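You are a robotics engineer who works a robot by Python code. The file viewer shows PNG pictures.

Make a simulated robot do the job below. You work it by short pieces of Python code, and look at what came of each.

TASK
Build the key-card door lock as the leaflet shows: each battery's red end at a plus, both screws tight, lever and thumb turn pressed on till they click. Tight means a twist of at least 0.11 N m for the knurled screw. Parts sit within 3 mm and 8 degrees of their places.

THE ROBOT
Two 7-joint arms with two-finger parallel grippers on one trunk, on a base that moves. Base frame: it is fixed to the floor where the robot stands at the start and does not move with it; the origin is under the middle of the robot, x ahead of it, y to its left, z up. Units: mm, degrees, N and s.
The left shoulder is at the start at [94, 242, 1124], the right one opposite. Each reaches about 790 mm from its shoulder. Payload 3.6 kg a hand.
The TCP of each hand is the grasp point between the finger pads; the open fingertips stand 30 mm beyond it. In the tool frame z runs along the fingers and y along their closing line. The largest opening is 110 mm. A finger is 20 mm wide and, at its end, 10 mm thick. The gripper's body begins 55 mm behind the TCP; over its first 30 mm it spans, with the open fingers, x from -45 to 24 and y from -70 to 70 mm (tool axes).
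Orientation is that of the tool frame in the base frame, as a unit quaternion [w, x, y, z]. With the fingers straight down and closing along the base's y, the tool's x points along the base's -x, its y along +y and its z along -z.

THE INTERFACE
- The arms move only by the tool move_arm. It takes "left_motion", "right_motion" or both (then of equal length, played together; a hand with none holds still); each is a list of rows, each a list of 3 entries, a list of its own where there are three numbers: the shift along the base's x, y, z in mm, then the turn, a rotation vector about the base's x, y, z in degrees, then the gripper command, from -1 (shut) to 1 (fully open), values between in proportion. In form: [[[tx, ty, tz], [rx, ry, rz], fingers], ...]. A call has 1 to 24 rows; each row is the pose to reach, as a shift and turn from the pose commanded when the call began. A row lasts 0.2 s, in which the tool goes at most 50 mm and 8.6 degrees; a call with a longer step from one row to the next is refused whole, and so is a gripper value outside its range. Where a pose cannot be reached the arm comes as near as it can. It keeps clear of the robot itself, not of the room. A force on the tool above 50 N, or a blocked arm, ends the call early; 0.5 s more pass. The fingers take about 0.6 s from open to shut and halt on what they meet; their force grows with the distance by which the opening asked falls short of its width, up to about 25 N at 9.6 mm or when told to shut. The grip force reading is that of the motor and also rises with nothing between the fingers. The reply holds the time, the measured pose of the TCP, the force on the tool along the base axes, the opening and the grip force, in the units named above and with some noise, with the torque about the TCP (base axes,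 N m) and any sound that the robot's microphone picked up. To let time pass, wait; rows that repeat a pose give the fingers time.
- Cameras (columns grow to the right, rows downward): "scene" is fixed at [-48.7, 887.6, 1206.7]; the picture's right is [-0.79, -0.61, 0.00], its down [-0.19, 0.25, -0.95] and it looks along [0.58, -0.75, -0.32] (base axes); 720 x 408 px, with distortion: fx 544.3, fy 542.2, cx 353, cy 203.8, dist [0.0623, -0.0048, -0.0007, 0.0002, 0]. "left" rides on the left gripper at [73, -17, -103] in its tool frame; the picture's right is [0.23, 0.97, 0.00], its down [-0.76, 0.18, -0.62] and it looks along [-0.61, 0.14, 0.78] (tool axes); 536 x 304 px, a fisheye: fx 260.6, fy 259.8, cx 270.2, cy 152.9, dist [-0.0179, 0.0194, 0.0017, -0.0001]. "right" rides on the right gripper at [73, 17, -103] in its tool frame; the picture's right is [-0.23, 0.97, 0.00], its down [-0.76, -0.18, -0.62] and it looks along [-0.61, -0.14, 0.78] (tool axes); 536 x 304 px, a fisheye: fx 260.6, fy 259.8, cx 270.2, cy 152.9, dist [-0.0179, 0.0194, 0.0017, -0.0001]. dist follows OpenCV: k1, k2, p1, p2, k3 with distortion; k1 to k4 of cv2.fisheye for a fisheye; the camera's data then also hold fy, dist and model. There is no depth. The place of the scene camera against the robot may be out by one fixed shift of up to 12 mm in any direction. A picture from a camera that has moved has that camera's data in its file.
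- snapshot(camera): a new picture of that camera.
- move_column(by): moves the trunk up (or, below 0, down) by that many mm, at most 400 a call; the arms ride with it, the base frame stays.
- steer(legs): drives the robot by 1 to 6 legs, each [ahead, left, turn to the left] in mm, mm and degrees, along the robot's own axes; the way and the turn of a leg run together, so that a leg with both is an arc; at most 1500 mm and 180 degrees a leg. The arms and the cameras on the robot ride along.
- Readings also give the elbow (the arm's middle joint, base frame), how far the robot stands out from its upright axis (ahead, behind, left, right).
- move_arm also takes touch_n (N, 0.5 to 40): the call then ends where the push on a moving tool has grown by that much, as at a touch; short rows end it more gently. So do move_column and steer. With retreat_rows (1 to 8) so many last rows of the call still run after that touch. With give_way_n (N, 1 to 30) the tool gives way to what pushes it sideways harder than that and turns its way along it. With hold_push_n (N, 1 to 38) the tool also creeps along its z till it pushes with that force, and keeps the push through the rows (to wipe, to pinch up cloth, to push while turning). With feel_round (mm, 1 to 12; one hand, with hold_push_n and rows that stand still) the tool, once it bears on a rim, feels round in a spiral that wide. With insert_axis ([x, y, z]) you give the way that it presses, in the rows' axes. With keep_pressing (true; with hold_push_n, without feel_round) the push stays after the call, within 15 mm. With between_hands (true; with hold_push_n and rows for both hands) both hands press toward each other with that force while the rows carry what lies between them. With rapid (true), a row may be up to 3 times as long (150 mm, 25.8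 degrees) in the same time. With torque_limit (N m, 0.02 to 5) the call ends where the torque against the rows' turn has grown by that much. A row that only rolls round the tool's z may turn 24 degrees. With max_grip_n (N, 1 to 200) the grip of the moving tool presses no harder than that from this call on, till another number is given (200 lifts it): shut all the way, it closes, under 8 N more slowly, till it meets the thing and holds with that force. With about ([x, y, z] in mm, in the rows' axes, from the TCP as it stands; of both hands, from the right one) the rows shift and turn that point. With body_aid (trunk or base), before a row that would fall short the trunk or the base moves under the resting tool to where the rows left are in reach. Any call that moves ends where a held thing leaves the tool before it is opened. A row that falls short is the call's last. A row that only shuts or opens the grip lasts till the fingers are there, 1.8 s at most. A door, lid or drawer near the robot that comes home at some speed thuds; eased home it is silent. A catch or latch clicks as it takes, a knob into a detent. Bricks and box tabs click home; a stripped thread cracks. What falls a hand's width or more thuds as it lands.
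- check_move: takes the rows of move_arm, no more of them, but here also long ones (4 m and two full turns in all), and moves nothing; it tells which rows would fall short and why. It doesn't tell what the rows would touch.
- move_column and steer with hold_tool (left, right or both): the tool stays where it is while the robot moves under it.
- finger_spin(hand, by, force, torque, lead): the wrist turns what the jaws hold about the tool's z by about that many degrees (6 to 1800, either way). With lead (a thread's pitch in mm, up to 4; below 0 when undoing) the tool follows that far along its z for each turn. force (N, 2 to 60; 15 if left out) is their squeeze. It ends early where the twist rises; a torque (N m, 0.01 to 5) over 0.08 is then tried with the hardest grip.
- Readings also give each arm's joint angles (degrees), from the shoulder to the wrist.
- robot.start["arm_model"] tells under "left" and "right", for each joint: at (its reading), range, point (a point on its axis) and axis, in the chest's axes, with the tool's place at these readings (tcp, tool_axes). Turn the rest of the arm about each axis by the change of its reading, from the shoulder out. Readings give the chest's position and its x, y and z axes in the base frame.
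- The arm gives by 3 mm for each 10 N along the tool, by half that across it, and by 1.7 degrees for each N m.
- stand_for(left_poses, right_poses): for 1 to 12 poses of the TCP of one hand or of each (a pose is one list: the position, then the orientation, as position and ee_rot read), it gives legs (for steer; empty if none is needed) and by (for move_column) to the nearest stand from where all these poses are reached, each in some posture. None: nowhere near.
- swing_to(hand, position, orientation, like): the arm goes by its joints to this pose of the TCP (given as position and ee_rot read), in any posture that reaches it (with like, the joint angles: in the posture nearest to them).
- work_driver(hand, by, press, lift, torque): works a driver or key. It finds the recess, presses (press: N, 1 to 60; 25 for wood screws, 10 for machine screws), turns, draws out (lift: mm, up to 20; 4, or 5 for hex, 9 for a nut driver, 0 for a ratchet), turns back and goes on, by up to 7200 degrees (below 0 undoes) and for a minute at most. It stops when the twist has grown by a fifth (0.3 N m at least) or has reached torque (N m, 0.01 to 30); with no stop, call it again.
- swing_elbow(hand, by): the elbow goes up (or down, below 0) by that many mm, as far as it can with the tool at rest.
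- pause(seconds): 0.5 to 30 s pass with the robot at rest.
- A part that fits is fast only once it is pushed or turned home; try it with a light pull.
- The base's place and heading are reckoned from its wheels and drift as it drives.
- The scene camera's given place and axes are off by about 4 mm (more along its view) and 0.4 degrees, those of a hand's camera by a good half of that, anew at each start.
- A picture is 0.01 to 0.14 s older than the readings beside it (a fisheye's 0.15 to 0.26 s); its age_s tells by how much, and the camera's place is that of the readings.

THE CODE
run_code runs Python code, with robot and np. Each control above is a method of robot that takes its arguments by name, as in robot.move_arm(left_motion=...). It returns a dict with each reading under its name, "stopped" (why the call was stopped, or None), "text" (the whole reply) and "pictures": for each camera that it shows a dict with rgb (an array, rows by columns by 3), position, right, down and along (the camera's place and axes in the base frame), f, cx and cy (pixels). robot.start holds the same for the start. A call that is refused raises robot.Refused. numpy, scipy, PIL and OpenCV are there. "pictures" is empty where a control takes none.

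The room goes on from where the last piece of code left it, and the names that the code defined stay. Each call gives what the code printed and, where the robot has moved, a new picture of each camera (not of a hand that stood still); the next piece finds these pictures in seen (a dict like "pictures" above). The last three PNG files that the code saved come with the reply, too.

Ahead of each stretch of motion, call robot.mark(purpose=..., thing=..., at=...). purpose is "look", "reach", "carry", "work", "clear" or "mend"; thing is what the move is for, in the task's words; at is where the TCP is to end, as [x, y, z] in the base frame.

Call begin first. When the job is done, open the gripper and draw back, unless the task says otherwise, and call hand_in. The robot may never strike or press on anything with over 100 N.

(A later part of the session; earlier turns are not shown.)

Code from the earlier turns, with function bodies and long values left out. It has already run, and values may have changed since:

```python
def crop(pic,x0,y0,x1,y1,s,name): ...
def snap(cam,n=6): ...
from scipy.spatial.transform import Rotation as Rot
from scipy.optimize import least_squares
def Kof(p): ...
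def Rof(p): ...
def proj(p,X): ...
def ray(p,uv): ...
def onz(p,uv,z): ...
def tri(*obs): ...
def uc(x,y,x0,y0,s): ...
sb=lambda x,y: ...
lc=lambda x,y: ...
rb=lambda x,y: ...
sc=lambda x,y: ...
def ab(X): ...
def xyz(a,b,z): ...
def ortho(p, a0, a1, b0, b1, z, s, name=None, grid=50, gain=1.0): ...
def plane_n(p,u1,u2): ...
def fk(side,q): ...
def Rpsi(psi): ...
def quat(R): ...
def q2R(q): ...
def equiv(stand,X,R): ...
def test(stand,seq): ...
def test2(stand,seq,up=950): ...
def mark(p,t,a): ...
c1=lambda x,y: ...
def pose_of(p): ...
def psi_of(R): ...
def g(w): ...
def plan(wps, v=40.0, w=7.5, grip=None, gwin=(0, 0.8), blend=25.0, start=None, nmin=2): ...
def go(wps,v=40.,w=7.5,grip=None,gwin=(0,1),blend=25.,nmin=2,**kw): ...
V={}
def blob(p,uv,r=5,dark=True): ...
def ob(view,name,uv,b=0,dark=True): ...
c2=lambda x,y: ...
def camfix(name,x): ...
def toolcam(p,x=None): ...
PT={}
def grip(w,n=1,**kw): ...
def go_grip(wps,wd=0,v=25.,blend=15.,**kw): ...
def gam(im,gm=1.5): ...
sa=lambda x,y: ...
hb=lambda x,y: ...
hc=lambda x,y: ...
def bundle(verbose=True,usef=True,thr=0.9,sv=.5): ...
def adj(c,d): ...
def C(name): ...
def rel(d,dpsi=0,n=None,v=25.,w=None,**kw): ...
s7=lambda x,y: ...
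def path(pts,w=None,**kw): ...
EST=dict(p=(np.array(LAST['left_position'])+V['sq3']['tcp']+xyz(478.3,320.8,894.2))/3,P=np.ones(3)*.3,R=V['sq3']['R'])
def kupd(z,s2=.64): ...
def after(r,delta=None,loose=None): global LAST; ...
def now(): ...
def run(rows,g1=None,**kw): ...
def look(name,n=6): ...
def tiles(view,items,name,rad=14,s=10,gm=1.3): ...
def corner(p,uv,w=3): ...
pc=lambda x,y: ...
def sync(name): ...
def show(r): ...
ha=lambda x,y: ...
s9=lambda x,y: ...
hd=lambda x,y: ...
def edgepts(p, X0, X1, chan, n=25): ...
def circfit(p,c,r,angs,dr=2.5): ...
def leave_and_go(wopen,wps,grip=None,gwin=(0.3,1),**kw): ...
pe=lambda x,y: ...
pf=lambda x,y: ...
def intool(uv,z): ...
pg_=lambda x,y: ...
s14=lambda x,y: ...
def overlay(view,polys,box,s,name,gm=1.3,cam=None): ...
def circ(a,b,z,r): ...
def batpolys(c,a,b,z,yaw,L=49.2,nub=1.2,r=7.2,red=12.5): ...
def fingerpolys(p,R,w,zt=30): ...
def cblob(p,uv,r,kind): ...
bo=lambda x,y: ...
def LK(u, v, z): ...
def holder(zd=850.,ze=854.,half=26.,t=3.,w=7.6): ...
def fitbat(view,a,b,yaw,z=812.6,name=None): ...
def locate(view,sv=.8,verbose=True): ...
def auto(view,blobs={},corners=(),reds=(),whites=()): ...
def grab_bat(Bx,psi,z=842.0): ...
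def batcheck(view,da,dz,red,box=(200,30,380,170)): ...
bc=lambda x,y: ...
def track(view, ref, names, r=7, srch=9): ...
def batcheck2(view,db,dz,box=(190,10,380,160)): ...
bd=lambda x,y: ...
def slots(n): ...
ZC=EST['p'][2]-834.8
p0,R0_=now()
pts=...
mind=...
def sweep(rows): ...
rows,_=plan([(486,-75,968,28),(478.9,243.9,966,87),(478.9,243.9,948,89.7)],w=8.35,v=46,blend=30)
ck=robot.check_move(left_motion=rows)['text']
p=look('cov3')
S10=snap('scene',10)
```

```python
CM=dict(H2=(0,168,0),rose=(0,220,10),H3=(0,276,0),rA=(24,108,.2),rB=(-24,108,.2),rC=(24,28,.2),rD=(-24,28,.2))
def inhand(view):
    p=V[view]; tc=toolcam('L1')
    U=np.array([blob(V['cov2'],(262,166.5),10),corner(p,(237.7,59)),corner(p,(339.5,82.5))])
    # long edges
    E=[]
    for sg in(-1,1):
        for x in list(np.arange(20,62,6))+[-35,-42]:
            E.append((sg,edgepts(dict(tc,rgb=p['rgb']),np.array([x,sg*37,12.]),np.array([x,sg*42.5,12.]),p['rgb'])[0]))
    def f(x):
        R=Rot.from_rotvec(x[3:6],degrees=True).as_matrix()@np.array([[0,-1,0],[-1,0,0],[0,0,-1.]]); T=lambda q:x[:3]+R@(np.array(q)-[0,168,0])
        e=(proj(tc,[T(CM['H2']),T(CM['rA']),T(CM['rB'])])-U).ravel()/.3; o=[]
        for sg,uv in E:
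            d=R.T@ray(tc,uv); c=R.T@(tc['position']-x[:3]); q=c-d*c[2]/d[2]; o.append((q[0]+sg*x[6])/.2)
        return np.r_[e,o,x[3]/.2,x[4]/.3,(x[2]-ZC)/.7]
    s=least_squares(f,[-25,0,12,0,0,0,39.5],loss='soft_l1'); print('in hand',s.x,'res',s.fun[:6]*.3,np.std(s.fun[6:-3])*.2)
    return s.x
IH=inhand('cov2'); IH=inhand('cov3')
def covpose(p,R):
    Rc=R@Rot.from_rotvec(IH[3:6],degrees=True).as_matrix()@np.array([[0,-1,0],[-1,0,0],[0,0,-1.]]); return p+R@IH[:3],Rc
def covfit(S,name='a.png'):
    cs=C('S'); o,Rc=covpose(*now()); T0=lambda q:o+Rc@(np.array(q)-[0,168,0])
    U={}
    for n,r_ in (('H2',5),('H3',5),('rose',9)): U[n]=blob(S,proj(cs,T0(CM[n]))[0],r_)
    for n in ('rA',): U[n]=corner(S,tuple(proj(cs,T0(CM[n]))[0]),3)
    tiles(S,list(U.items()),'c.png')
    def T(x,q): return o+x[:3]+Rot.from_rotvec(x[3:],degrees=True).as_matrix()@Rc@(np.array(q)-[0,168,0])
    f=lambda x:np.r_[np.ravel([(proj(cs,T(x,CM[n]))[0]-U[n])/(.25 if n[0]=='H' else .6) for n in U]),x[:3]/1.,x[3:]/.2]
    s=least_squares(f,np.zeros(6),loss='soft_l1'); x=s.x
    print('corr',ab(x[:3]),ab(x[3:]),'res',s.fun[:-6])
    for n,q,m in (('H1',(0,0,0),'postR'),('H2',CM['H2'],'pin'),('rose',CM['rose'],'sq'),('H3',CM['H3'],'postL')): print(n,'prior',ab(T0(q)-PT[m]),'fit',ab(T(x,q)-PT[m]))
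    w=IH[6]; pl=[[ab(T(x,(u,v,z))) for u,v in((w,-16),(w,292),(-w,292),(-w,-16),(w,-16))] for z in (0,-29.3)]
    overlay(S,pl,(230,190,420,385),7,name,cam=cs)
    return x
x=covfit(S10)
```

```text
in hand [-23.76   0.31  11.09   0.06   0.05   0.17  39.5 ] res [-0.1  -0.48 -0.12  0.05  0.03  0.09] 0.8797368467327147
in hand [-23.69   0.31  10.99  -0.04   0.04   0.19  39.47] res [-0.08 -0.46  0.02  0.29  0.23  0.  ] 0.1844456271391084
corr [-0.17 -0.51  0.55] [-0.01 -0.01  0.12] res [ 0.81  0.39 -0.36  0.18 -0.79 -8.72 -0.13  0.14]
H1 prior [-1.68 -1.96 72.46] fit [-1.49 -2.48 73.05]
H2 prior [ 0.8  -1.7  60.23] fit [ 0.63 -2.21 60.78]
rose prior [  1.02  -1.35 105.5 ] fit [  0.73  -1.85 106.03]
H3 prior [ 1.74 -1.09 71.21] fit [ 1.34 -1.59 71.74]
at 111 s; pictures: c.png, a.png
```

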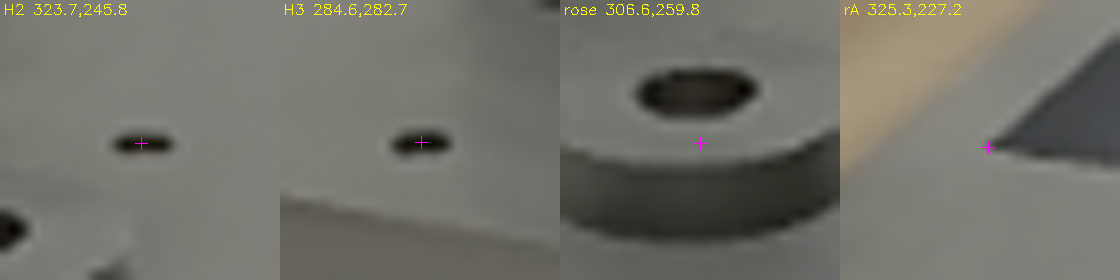

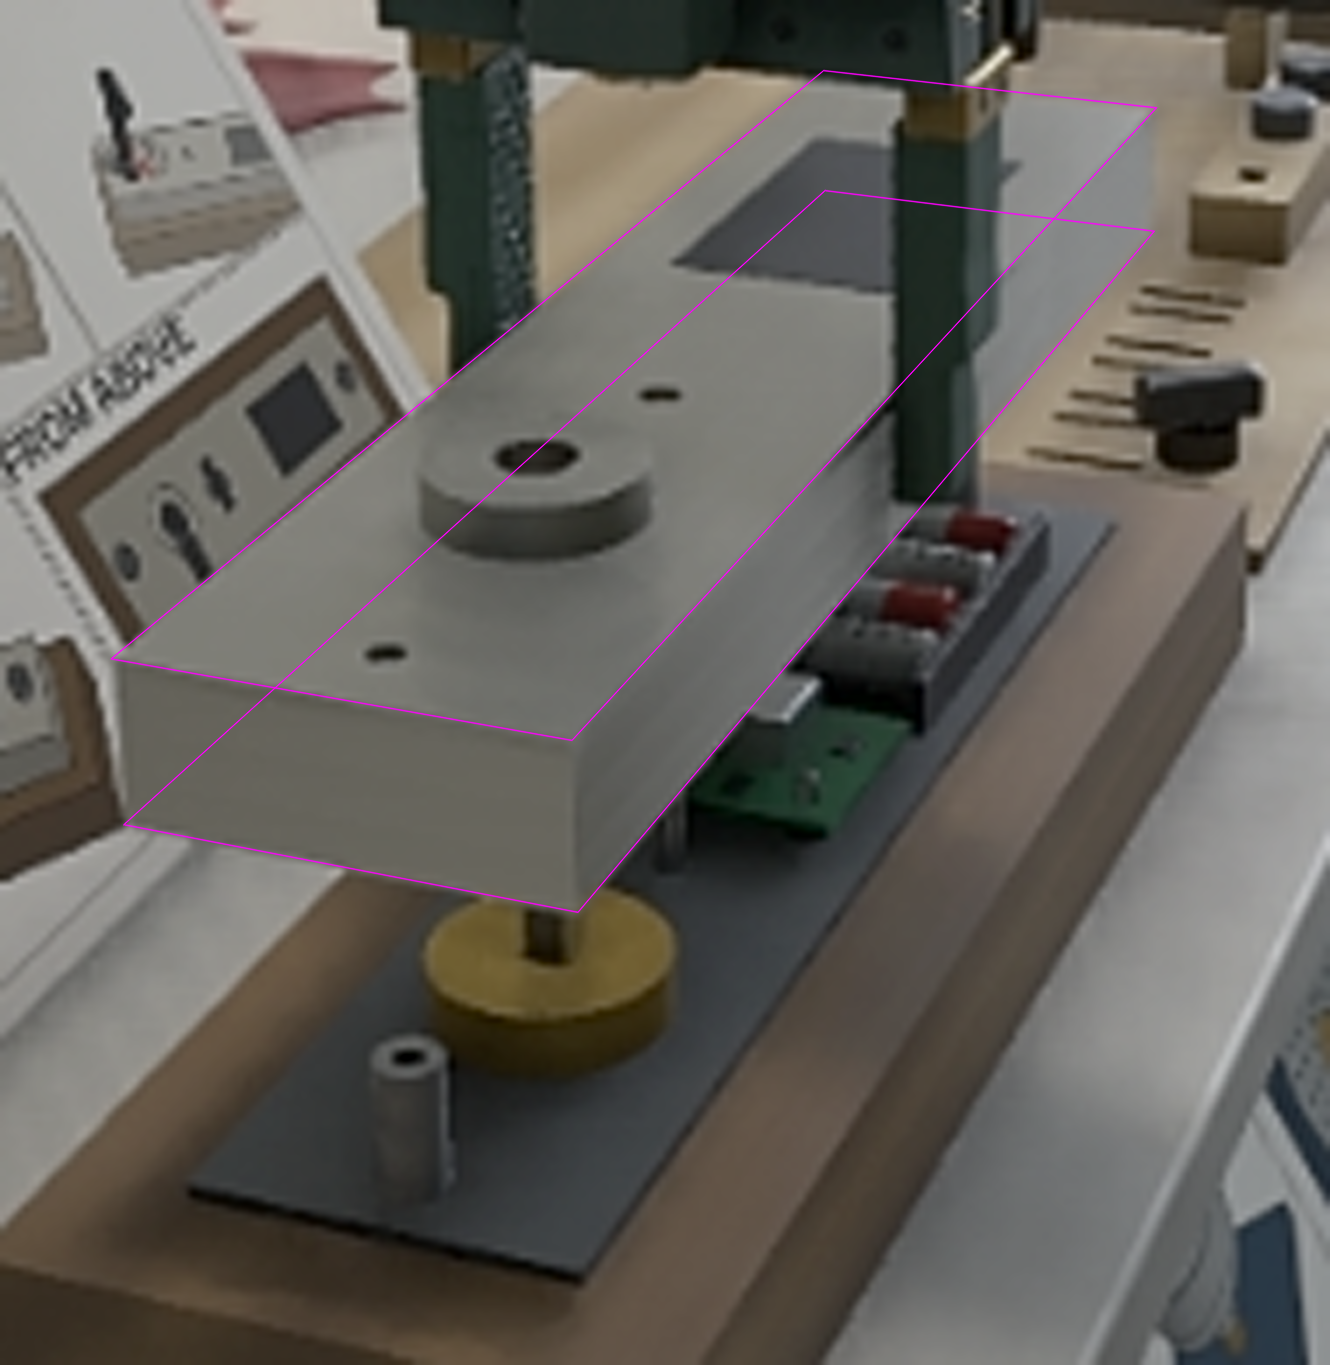

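```python
EST['p']+=x[:3]*.7
mark('carry','cover',xyz(479,245,908))
r=path([(-.2,1.5,-10,.5),(-.25,1.8,-22,.62),(-.25,1.8,-33,.62),(-.25,1.8,-38,.62),(-.25,1.8,-40,.62)])
p=look('cov4'); crop(gam(p['rgb'],1.5),60,0,430,220,4,'b.png')
def covfit(S,name='a.png',use=('H2','H3'),cs_=('rA',)):
    cs=C('S'); o,Rc=covpose(*now()); T0=lambda q:o+Rc@(np.array(q)-[0,168,0])
    U={}
    for n in use: U[n]=blob(S,proj(cs,T0(CM[n]))[0],5)
    for n in cs_: U[n]=corner(S,tuple(proj(cs,T0(CM[n]))[0]),3)
    tiles(S,list(U.items()),'c.png')
    def T(x,q): return o+x[:3]+Rot.from_rotvec(x[3:],degrees=True).as_matrix()@Rc@(np.array(q)-[0,168,0])
    f=lambda x:np.r_[np.ravel([(proj(cs,T(x,CM[n]))[0]-U[n])/(.25 if n[0]=='H' else .6) for n in U]),x[:3]/1.,x[3:]/.2]
    s=least_squares(f,np.zeros(6),loss='soft_l1'); x=s.x
    print('corr',ab(x[:3]),ab(x[3:]),'res',s.fun[:-6])
    for n,q,m in (('H1',(0,0,0),'postR'),('H2',CM['H2'],'pin'),('rose',CM['rose'],'sq'),('H3',CM['H3'],'postL')): print(n,'prior',ab(T0(q)-PT[m]),'fit',ab(T(x,q)-PT[m]))
    w=IH[6]; pl=[[ab(T(x,(u,v,z))) for u,v in((w,-16),(w,292),(-w,292),(-w,-16),(w,-16))] for z in (0,)]
    overlay(S,pl,(230,210,420,385),7,name,cam=cs)
    return x
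S11=snap('scene',10); x=covfit(S11)
```

```text
stop:  | est [479.39 244.72 908.34] read [479.64 244.77 907.7 ] psi 90.2 tilt [-0.02 -0.12] 
   F [-1.04  0.01 -1.9 ] M [0.02 0.04 0.05] w 78.1 gf 25.2 q [75.3, 140.9, -93.9, 111.7, 123.6, -74.8, 123.2] elbow [ 219.  271. 1223.] t 112.1
corr [ 0.29 -0.42  0.93] [ 0.02 -0.01  0.09] res [ 0.65 -0.05 -0.42  0.16 -0.13  0.35]
H1 prior [ 0.87 -0.76 32.6 ] fit [ 1.42 -1.18 33.48]
H2 prior [ 0.26 -0.47 20.34] fit [ 0.55 -0.89 21.27]
rose prior [-0.46 -0.11 65.6 ] fit [-0.26 -0.53 66.55]
H3 prior [-0.79  0.16 31.3 ] fit [-0.67 -0.26 32.27]
at 112 s; pictures: scene, left, b.png, c.png, a.png
```

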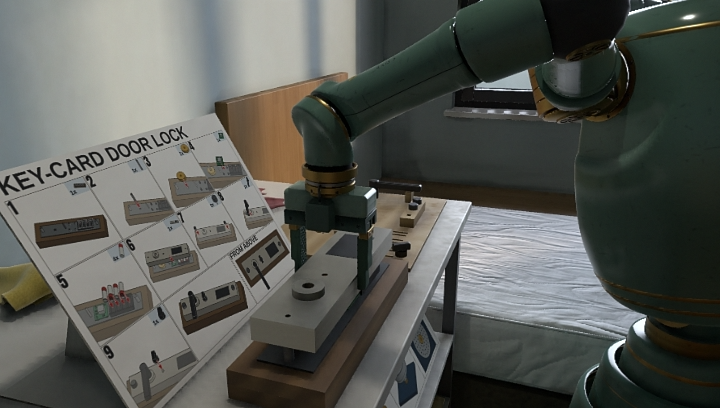

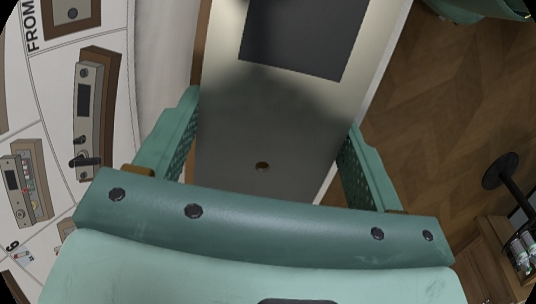

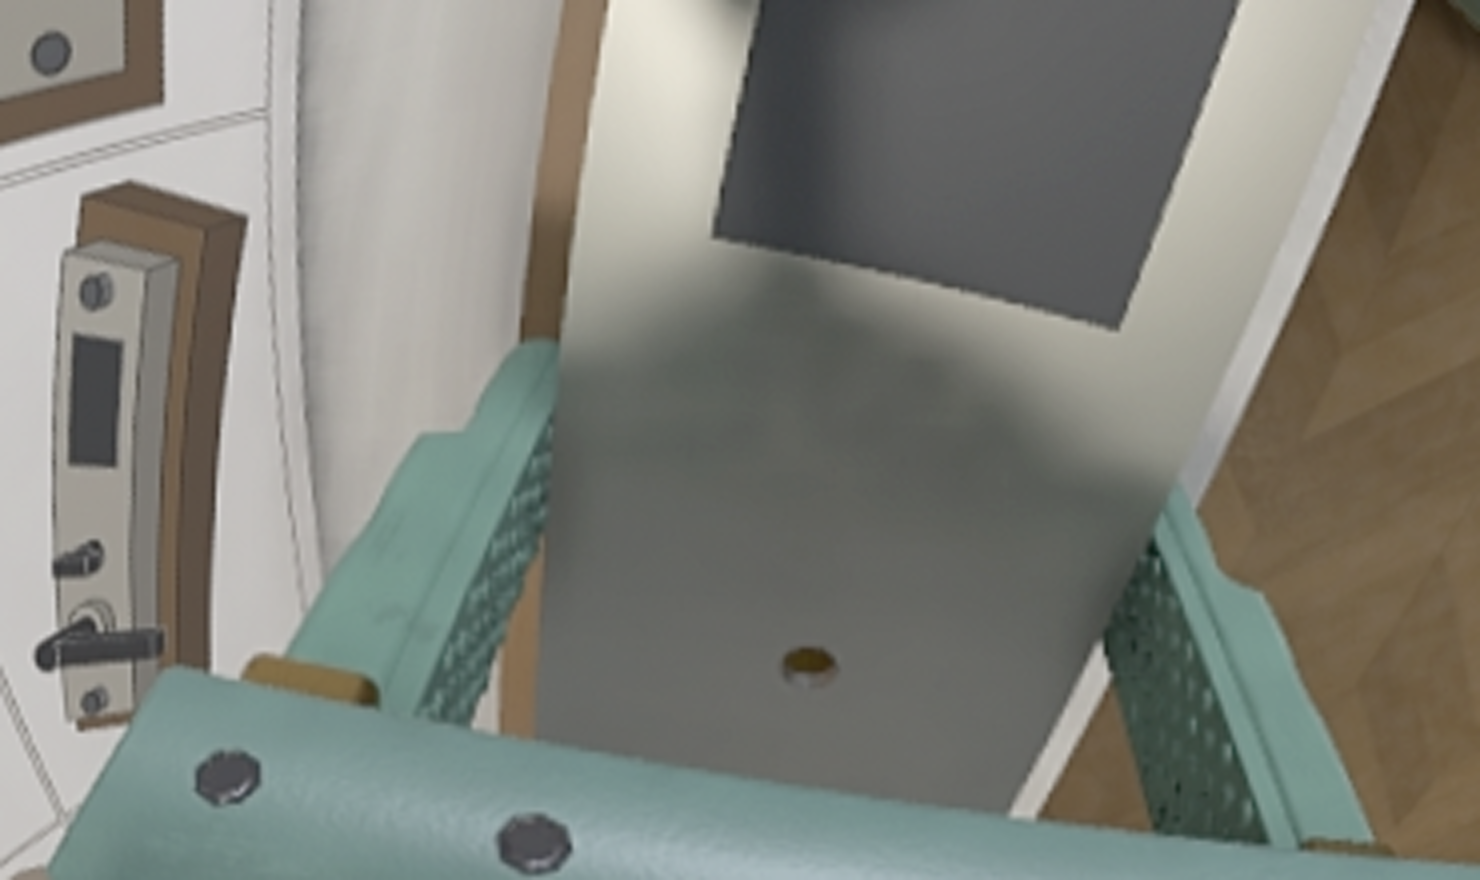

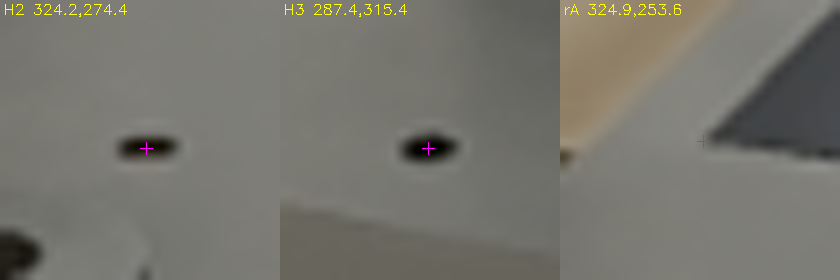

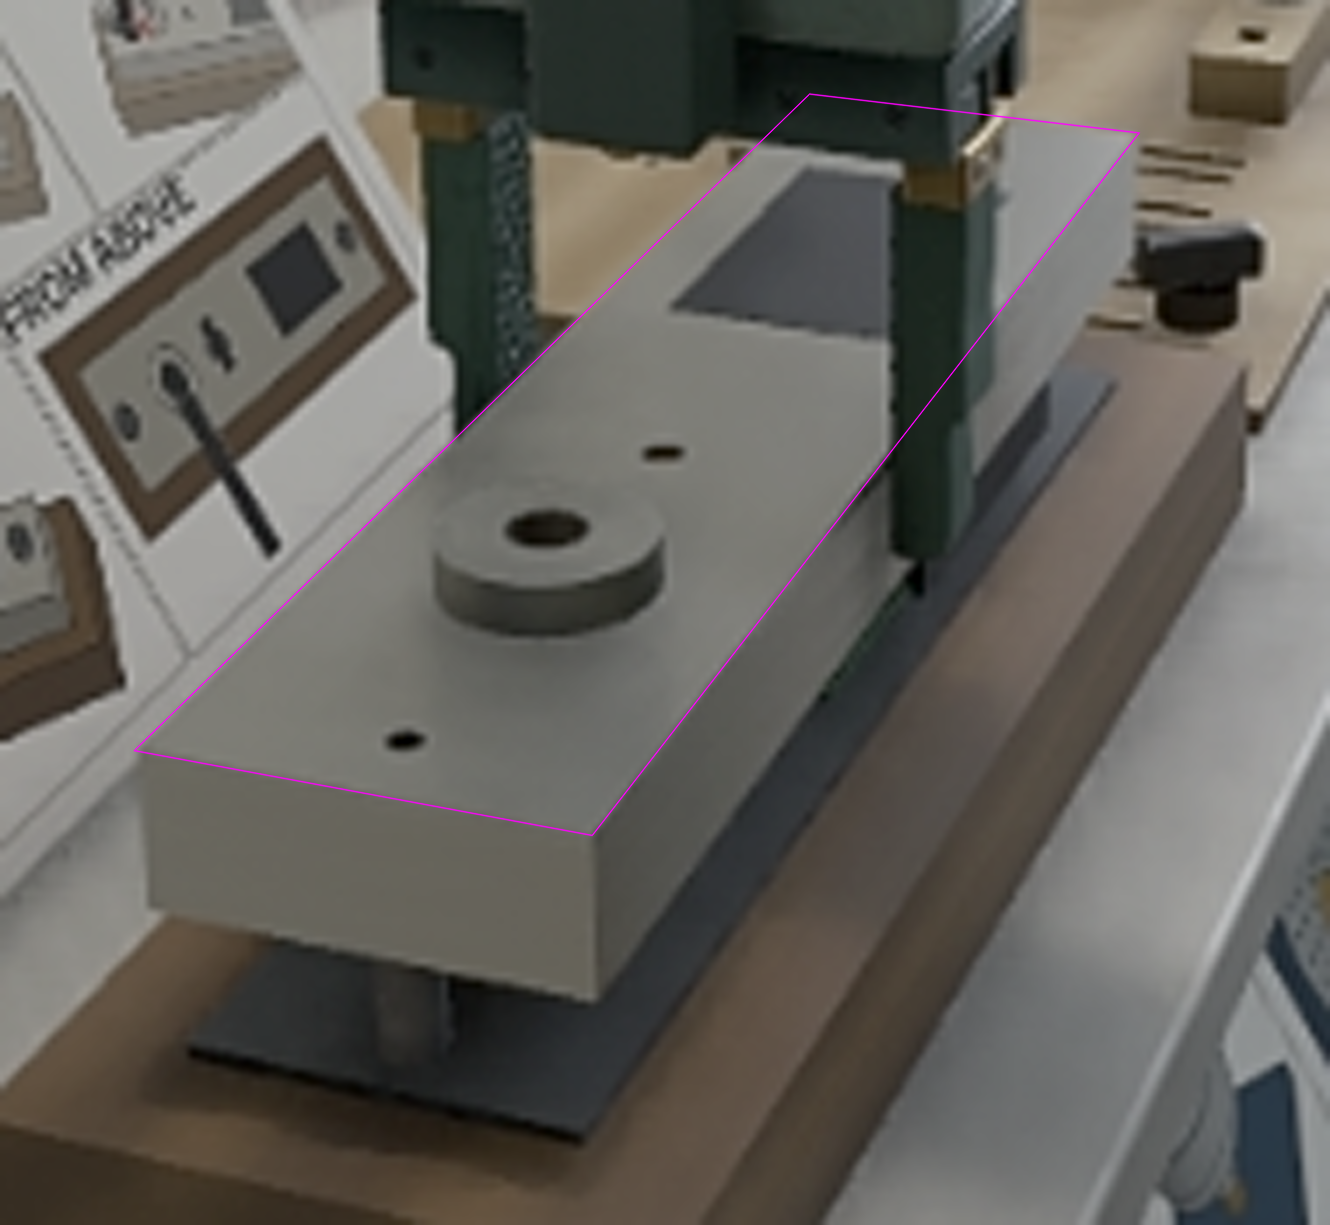

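```python
mark('carry','cover',xyz(479,245,879.5))
r=path([(-.25,.55,-2.5*i,-.35) for i in range(1,15)],touch_n=4)
p=look('cov5'); crop(gam(p['rgb'],1.5),160,0,430,220,5,'b.png')
S11=snap('scene',10); x=covfit(S11,use=('H3',),cs_=('rA','rC'))
```

```text
stop: stopped in row 14 (left hand): the force on the tool changed by as much as was asked; the commanded pose now l | est [480.21 245.44 878.02] read [480.74 245.58 877.8 ] psi 89.8 tilt [-0.18  0.22] 
   F [-2.59 -0.24 -1.5 ] M [-0.03  0.02  0.  ] w 78.1 gf 25.0 q [78.1, 138.3, -99.1, 110.7, 118.7, -71.6, 123.1] elbow [ 228.  274. 1209.] t 115.4
corr [ 0.21 -0.62  1.03] [ 0.1  -0.    0.12] res [-0.18  0.26 -0.33  0.7   2.69 -0.87]
H1 prior [0.46 0.04 1.43] fit [ 1.03 -0.58  2.16]
H2 prior [ 1.25  0.32 -9.84] fit [ 1.46 -0.3  -8.81]
rose prior [ 1.    0.62 35.73] fit [ 1.09 -0.01 36.85]
H3 prior [1.11 0.94 1.76] fit [1.08 0.33 2.98]
at 115 s; pictures: scene, left, b.png, c.png, a.png
```

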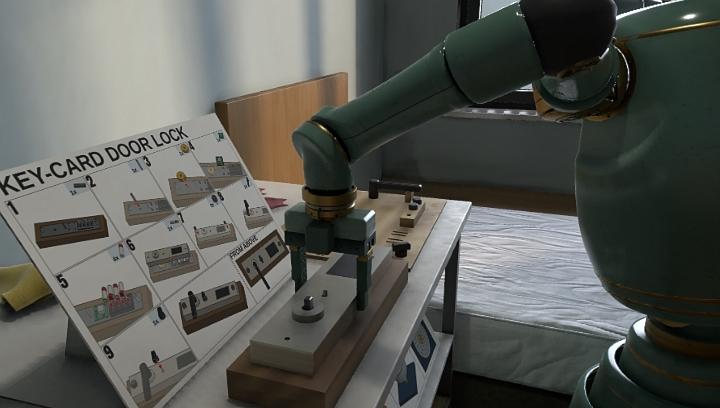

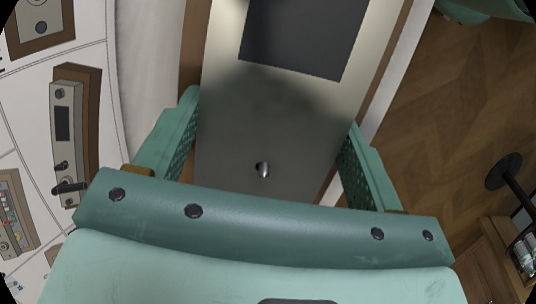

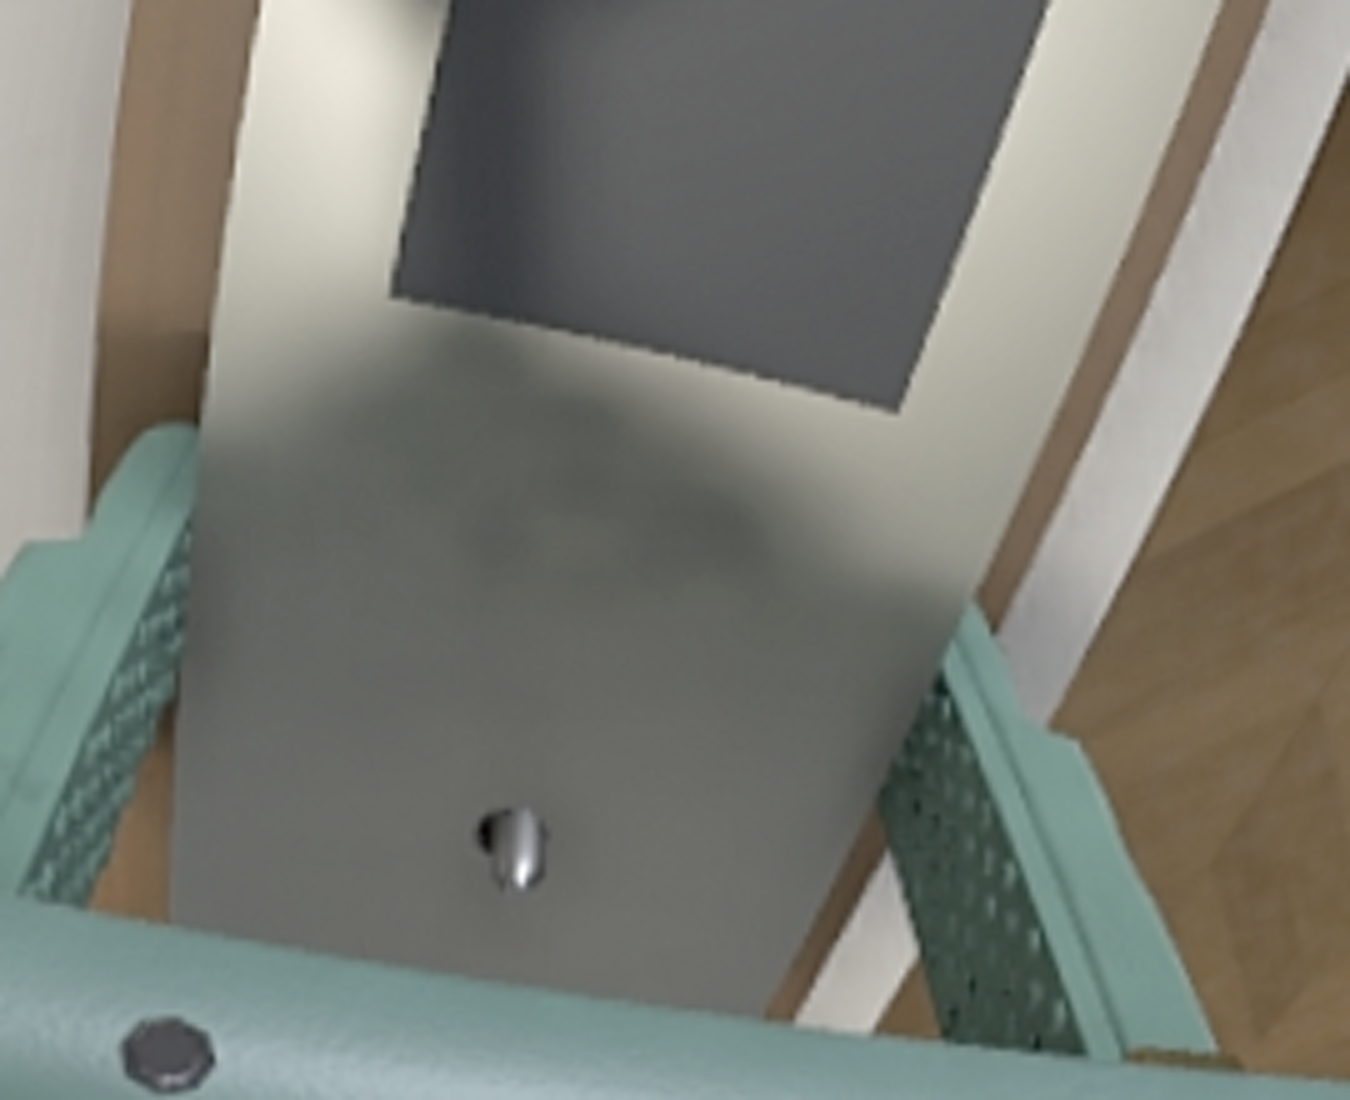

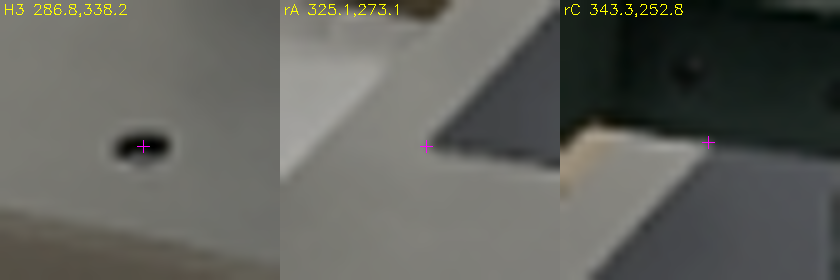

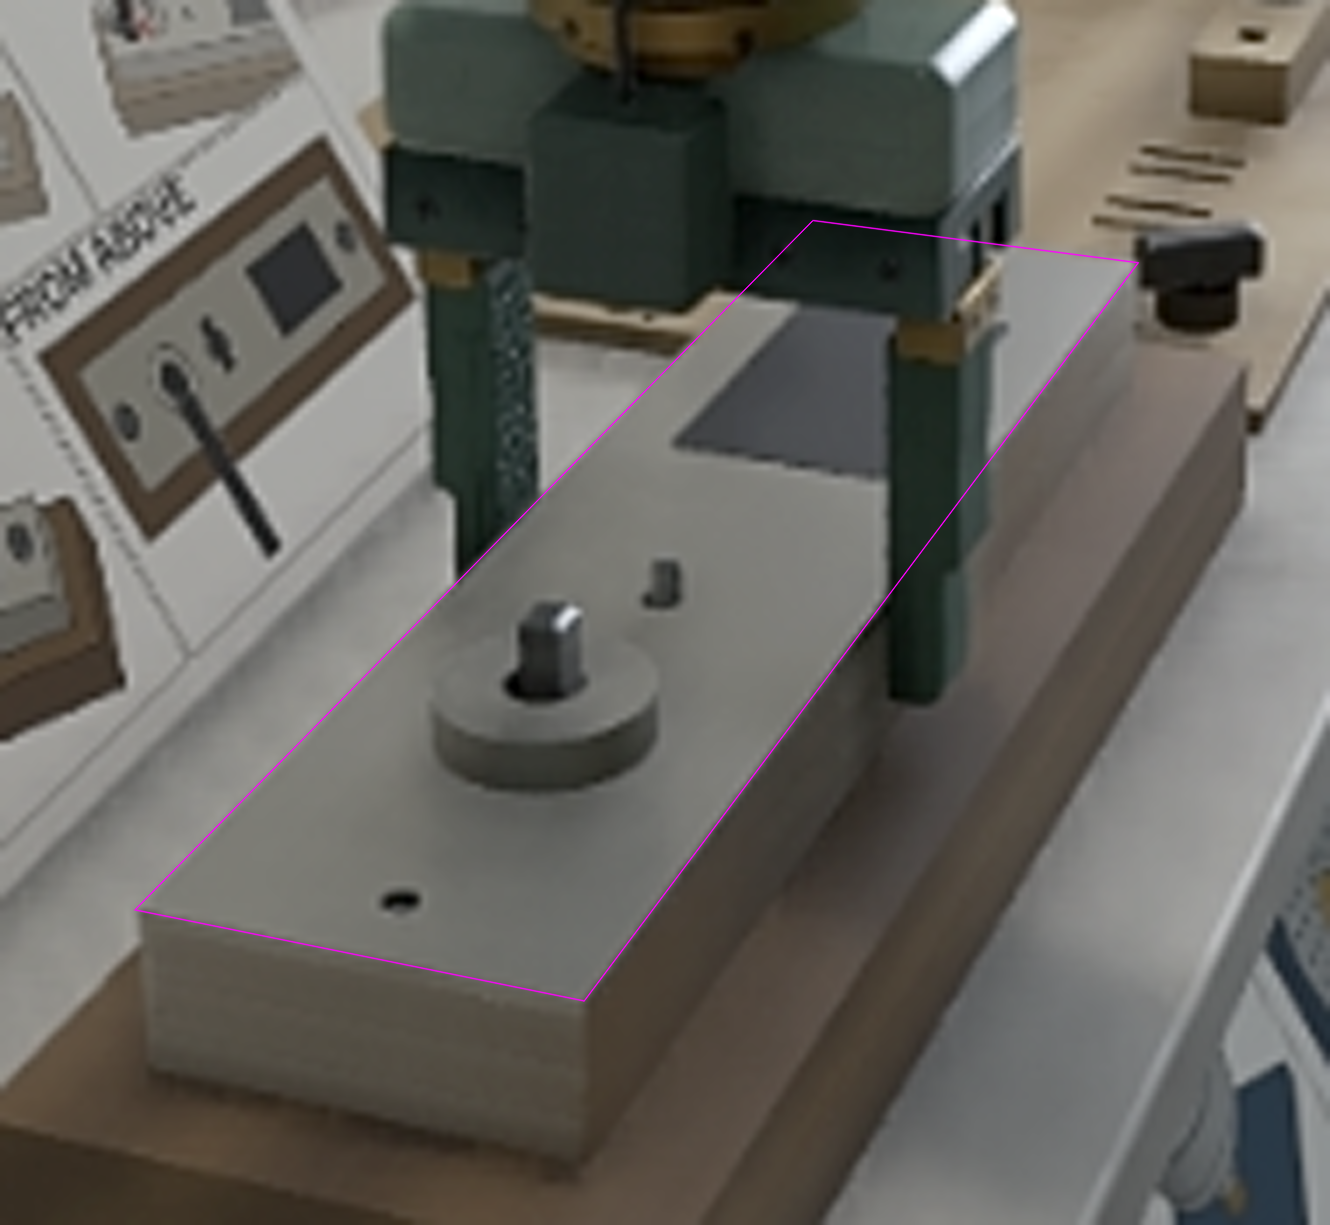

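```python
mark('work','cover',xyz(479.2,245.3,878))
r=path([(-.7,0,0),(-1.2,0,0),(-1.2,0,-1),(-1.2,0,-2),(-1.2,0,-3),(-1.2,0,-3)])
p=look('cov6'); crop(gam(p['rgb'],1.8),230,145,300,195,14,'b.png')
S11=snap('scene',10); x=covfit(S11,use=('H3',),cs_=('rA',))
```

```text
stop:  | est [478.66 244.96 879.68] read [477.96 245.08 879.7 ] psi 89.8 tilt [0.08 0.23] 
   F [1.37 1.04 1.  ] M [-0.18  0.06  0.01] w 78.1 gf 24.9 q [78.0, 138.7, -99.3, 111.2, 118.2, -71.2, 123.1] elbow [ 224.  278. 1208.] t 116.7
corr [-0.25 -0.08 -0.06] [-0.01 -0.    0.03] res [-0.09 -0.04  0.05  0.07]
H1 prior [-1.09 -0.45  3.05] fit [-1.26 -0.53  3.03]
H2 prior [-0.24 -0.17 -8.17] fit [-0.49 -0.25 -8.23]
rose prior [-0.52  0.13 37.41] fit [-0.8   0.05 37.34]
H3 prior [-0.35  0.46  3.46] fit [-0.65  0.38  3.38]
at 117 s; pictures: scene, b.png, c.png, a.png
```

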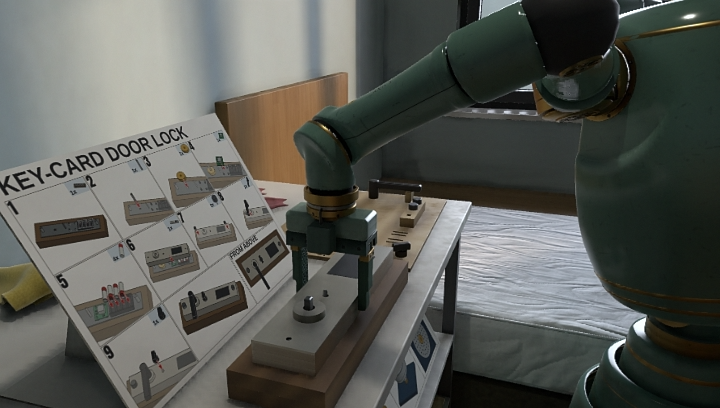

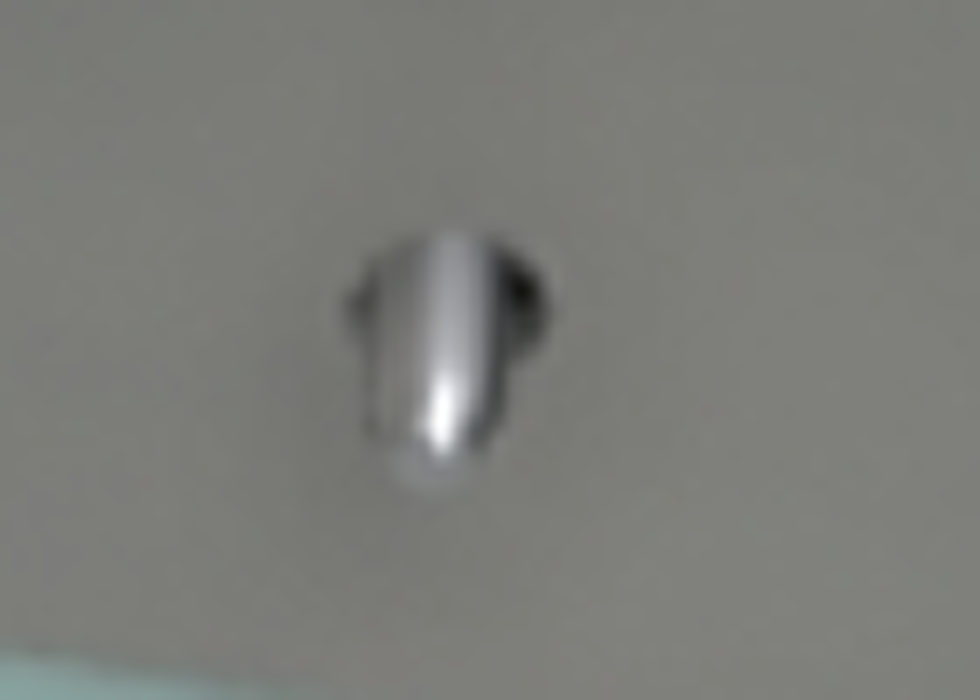

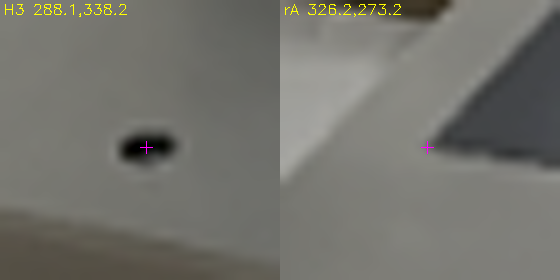

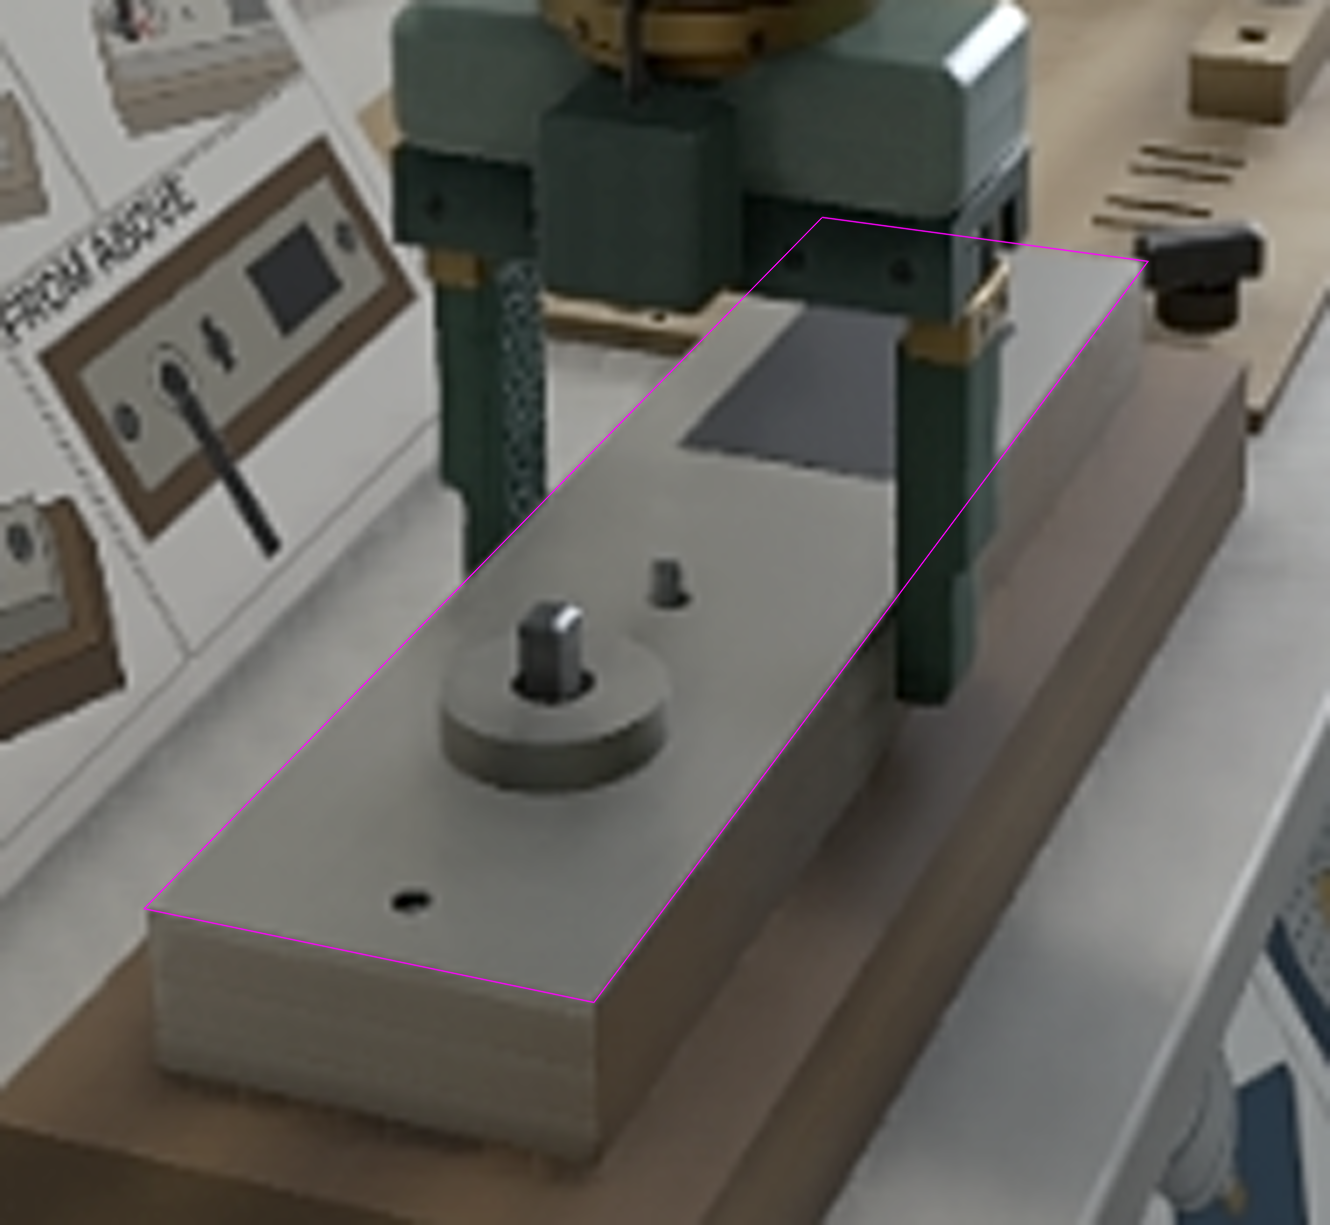

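```python
def blockcheck(view):
    p=V[view]; tc=dict(toolcam('L1'),rgb=p['rgb']); out={}
    for nm,z,lo,hi in (('cover',IH[2],37,42.5),('block',IH[2]+29.3,55,62)):
        L=[]
        for sg in (-1,1):
            xs=[20,26,32,38,44,50,56,-35,-42] if nm=='cover' else [15,22,30,38,46,54,-62,-68,-74]
            if nm=='block' and sg==1: lo_=56.2
            else: lo_=lo
            Q=np.array([onz(tc,edgepts(tc,np.array([x,sg*lo_,z]),np.array([x,sg*hi,z]),p['rgb'])[0],z) for x in xs])
            k=least_squares(lambda k:k[0]*Q[:,0]+k[1]-Q[:,1],[0,sg*lo],loss='soft_l1',f_scale=.1).x; L.append(k); print(nm,sg,Q[:,1],np.degrees(k[0]),k[1])
        out[nm]=np.mean(L,0)
    d=out['cover']-out['block']; print('cover-block in a at H1,H3:',-(d[0]*144+d[1]),-(d[0]*-132+d[1]))
blockcheck('cov6'); blockcheck('cov5')
c=dict(C('sq1'))
for b in (120,180,240,290,400):
    print(b,[ab(onz(c,edgepts(c,xyz(a-4,b,839.3),xyz(a+4,b,839.3),c['rgb'])[0],839.3))[0]-LK(0,b-101.15,0)[0] for a in (420,538)])
```

```text
cover -1 [-39.12 -38.93 -39.04 -38.97 -38.87 -38.98 -39.07 -39.11 -38.99] 0.039971857573113036 -39.02423253952516
cover 1 [39.86 40.02 40.02 40.05 40.01 39.99 40.   42.36 42.44] -1.6635591216690746 41.21330633242486
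block -1 [-59.99 -60.08 -60.02 -60.06 -59.94 -59.88 -61.37 -55.32 -60.13] 0.07817686545664222 -60.03800341835658
block 1 [59.61 59.58 59.58 59.64 59.64 59.76 59.44 59.32 59.13] 0.18808950397860894 59.52341409654115
cover-block in a at H1,H3: 1.0230285592270905 -3.5287866642268297
cover -1 [-39.11 -38.89 -39.03 -38.96 -38.86 -38.95 -39.07 -39.08 -38.95] 0.025390084844176267 -38.997571156028734
cover 1 [39.86 39.99 40.06 39.95 40.01 39.98 39.98 39.79 39.8 ] 0.12944403086828096 39.88503169602557
block -1 [-58.78 -58.77 -58.75 -58.86 -58.7  -58.64 -61.37 -55.36 -60.08] 0.6563789848729621 -59.174256297736406
block 1 [60.85 60.88 60.92 60.92 60.93 61.02 60.46 60.41 60.72] 0.24196462551627146 60.774543003058305
cover-block in a at H1,H3: 1.290734669202859 -0.5000483716661032
code26:15: RuntimeWarning: invalid value encountered in divide
  return (uv*w[:,None]).sum(0)/w.sum(),gr[i]
120 [np.float64(nan), np.float64(58.89830178612351)]
180 [np.float64(nan), np.float64(59.41147477970412)]
240 [np.float64(nan), np.float64(59.04858094127508)]
290 [np.float64(nan), np.float64(59.36070962149222)]
400 [np.float64(-62.114617015357055), np.float64(59.011844624489356)]
at 117 s; pictures: none, as the robot has not moved
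```

```python
d=[float(x) for x in xyz(.7,0,1.5)]
mark('clear','cover',xyz(479,245,940))
r=run([[d,[0,0,0],-1],[d,[0,0,0],-1],[d,[0,0,0],g(92)]])
s1=ab(PT['s1']); print(s1,ab(PT['s2']))
mark('reach','knurled screw',xyz(s1[0],s1[1],885))
r=go([(479,245,945,88),(s1[0],s1[1],935,0),(s1[0],s1[1],885,0)],blend=35,grip=32,gwin=(.3,1))
p=look('s1a'); crop(gam(p['rgb'],1.5),130,20,400,180,6,'a.png')
S12=snap('scene',10); crop(gam(S12['rgb']),220,230,420,408,7,'b.png')
```

```text
stop:  | est [479.11 244.48 879.41] read [478.21 243.86 877.7 ] psi 89.8 tilt [0.12 0.09] 
   F [0.18 0.57 0.6 ] M [0.04 0.01 0.01] w 92.5 gf 0.1 q [78.0, 138.7, -99.3, 111.2, 118.3, -71.0, 123.1] elbow [ 224.  278. 1208.] t 117.6
    left_mean force : [0.64, 0.52, 0.31]
[ 481.7  -225.09  833.33] [ 482.71 -265.84  833.65]
stop:  | est [ 480.99 -224.01  884.24] read [ 480.06 -223.07  883.2 ] psi -0.1 tilt [-0.17 -0.24] 
   F [0.08 0.6  0.3 ] M [ 0.01 -0.01  0.02] w 32.4 gf 0.0 q [58.7, 60.9, -48.6, 122.3, 119.7, -127.2, 142.4] elbow [ 491.   61. 1020.] t 121.2
at 121 s; pictures: scene, left, a.png, b.png
```

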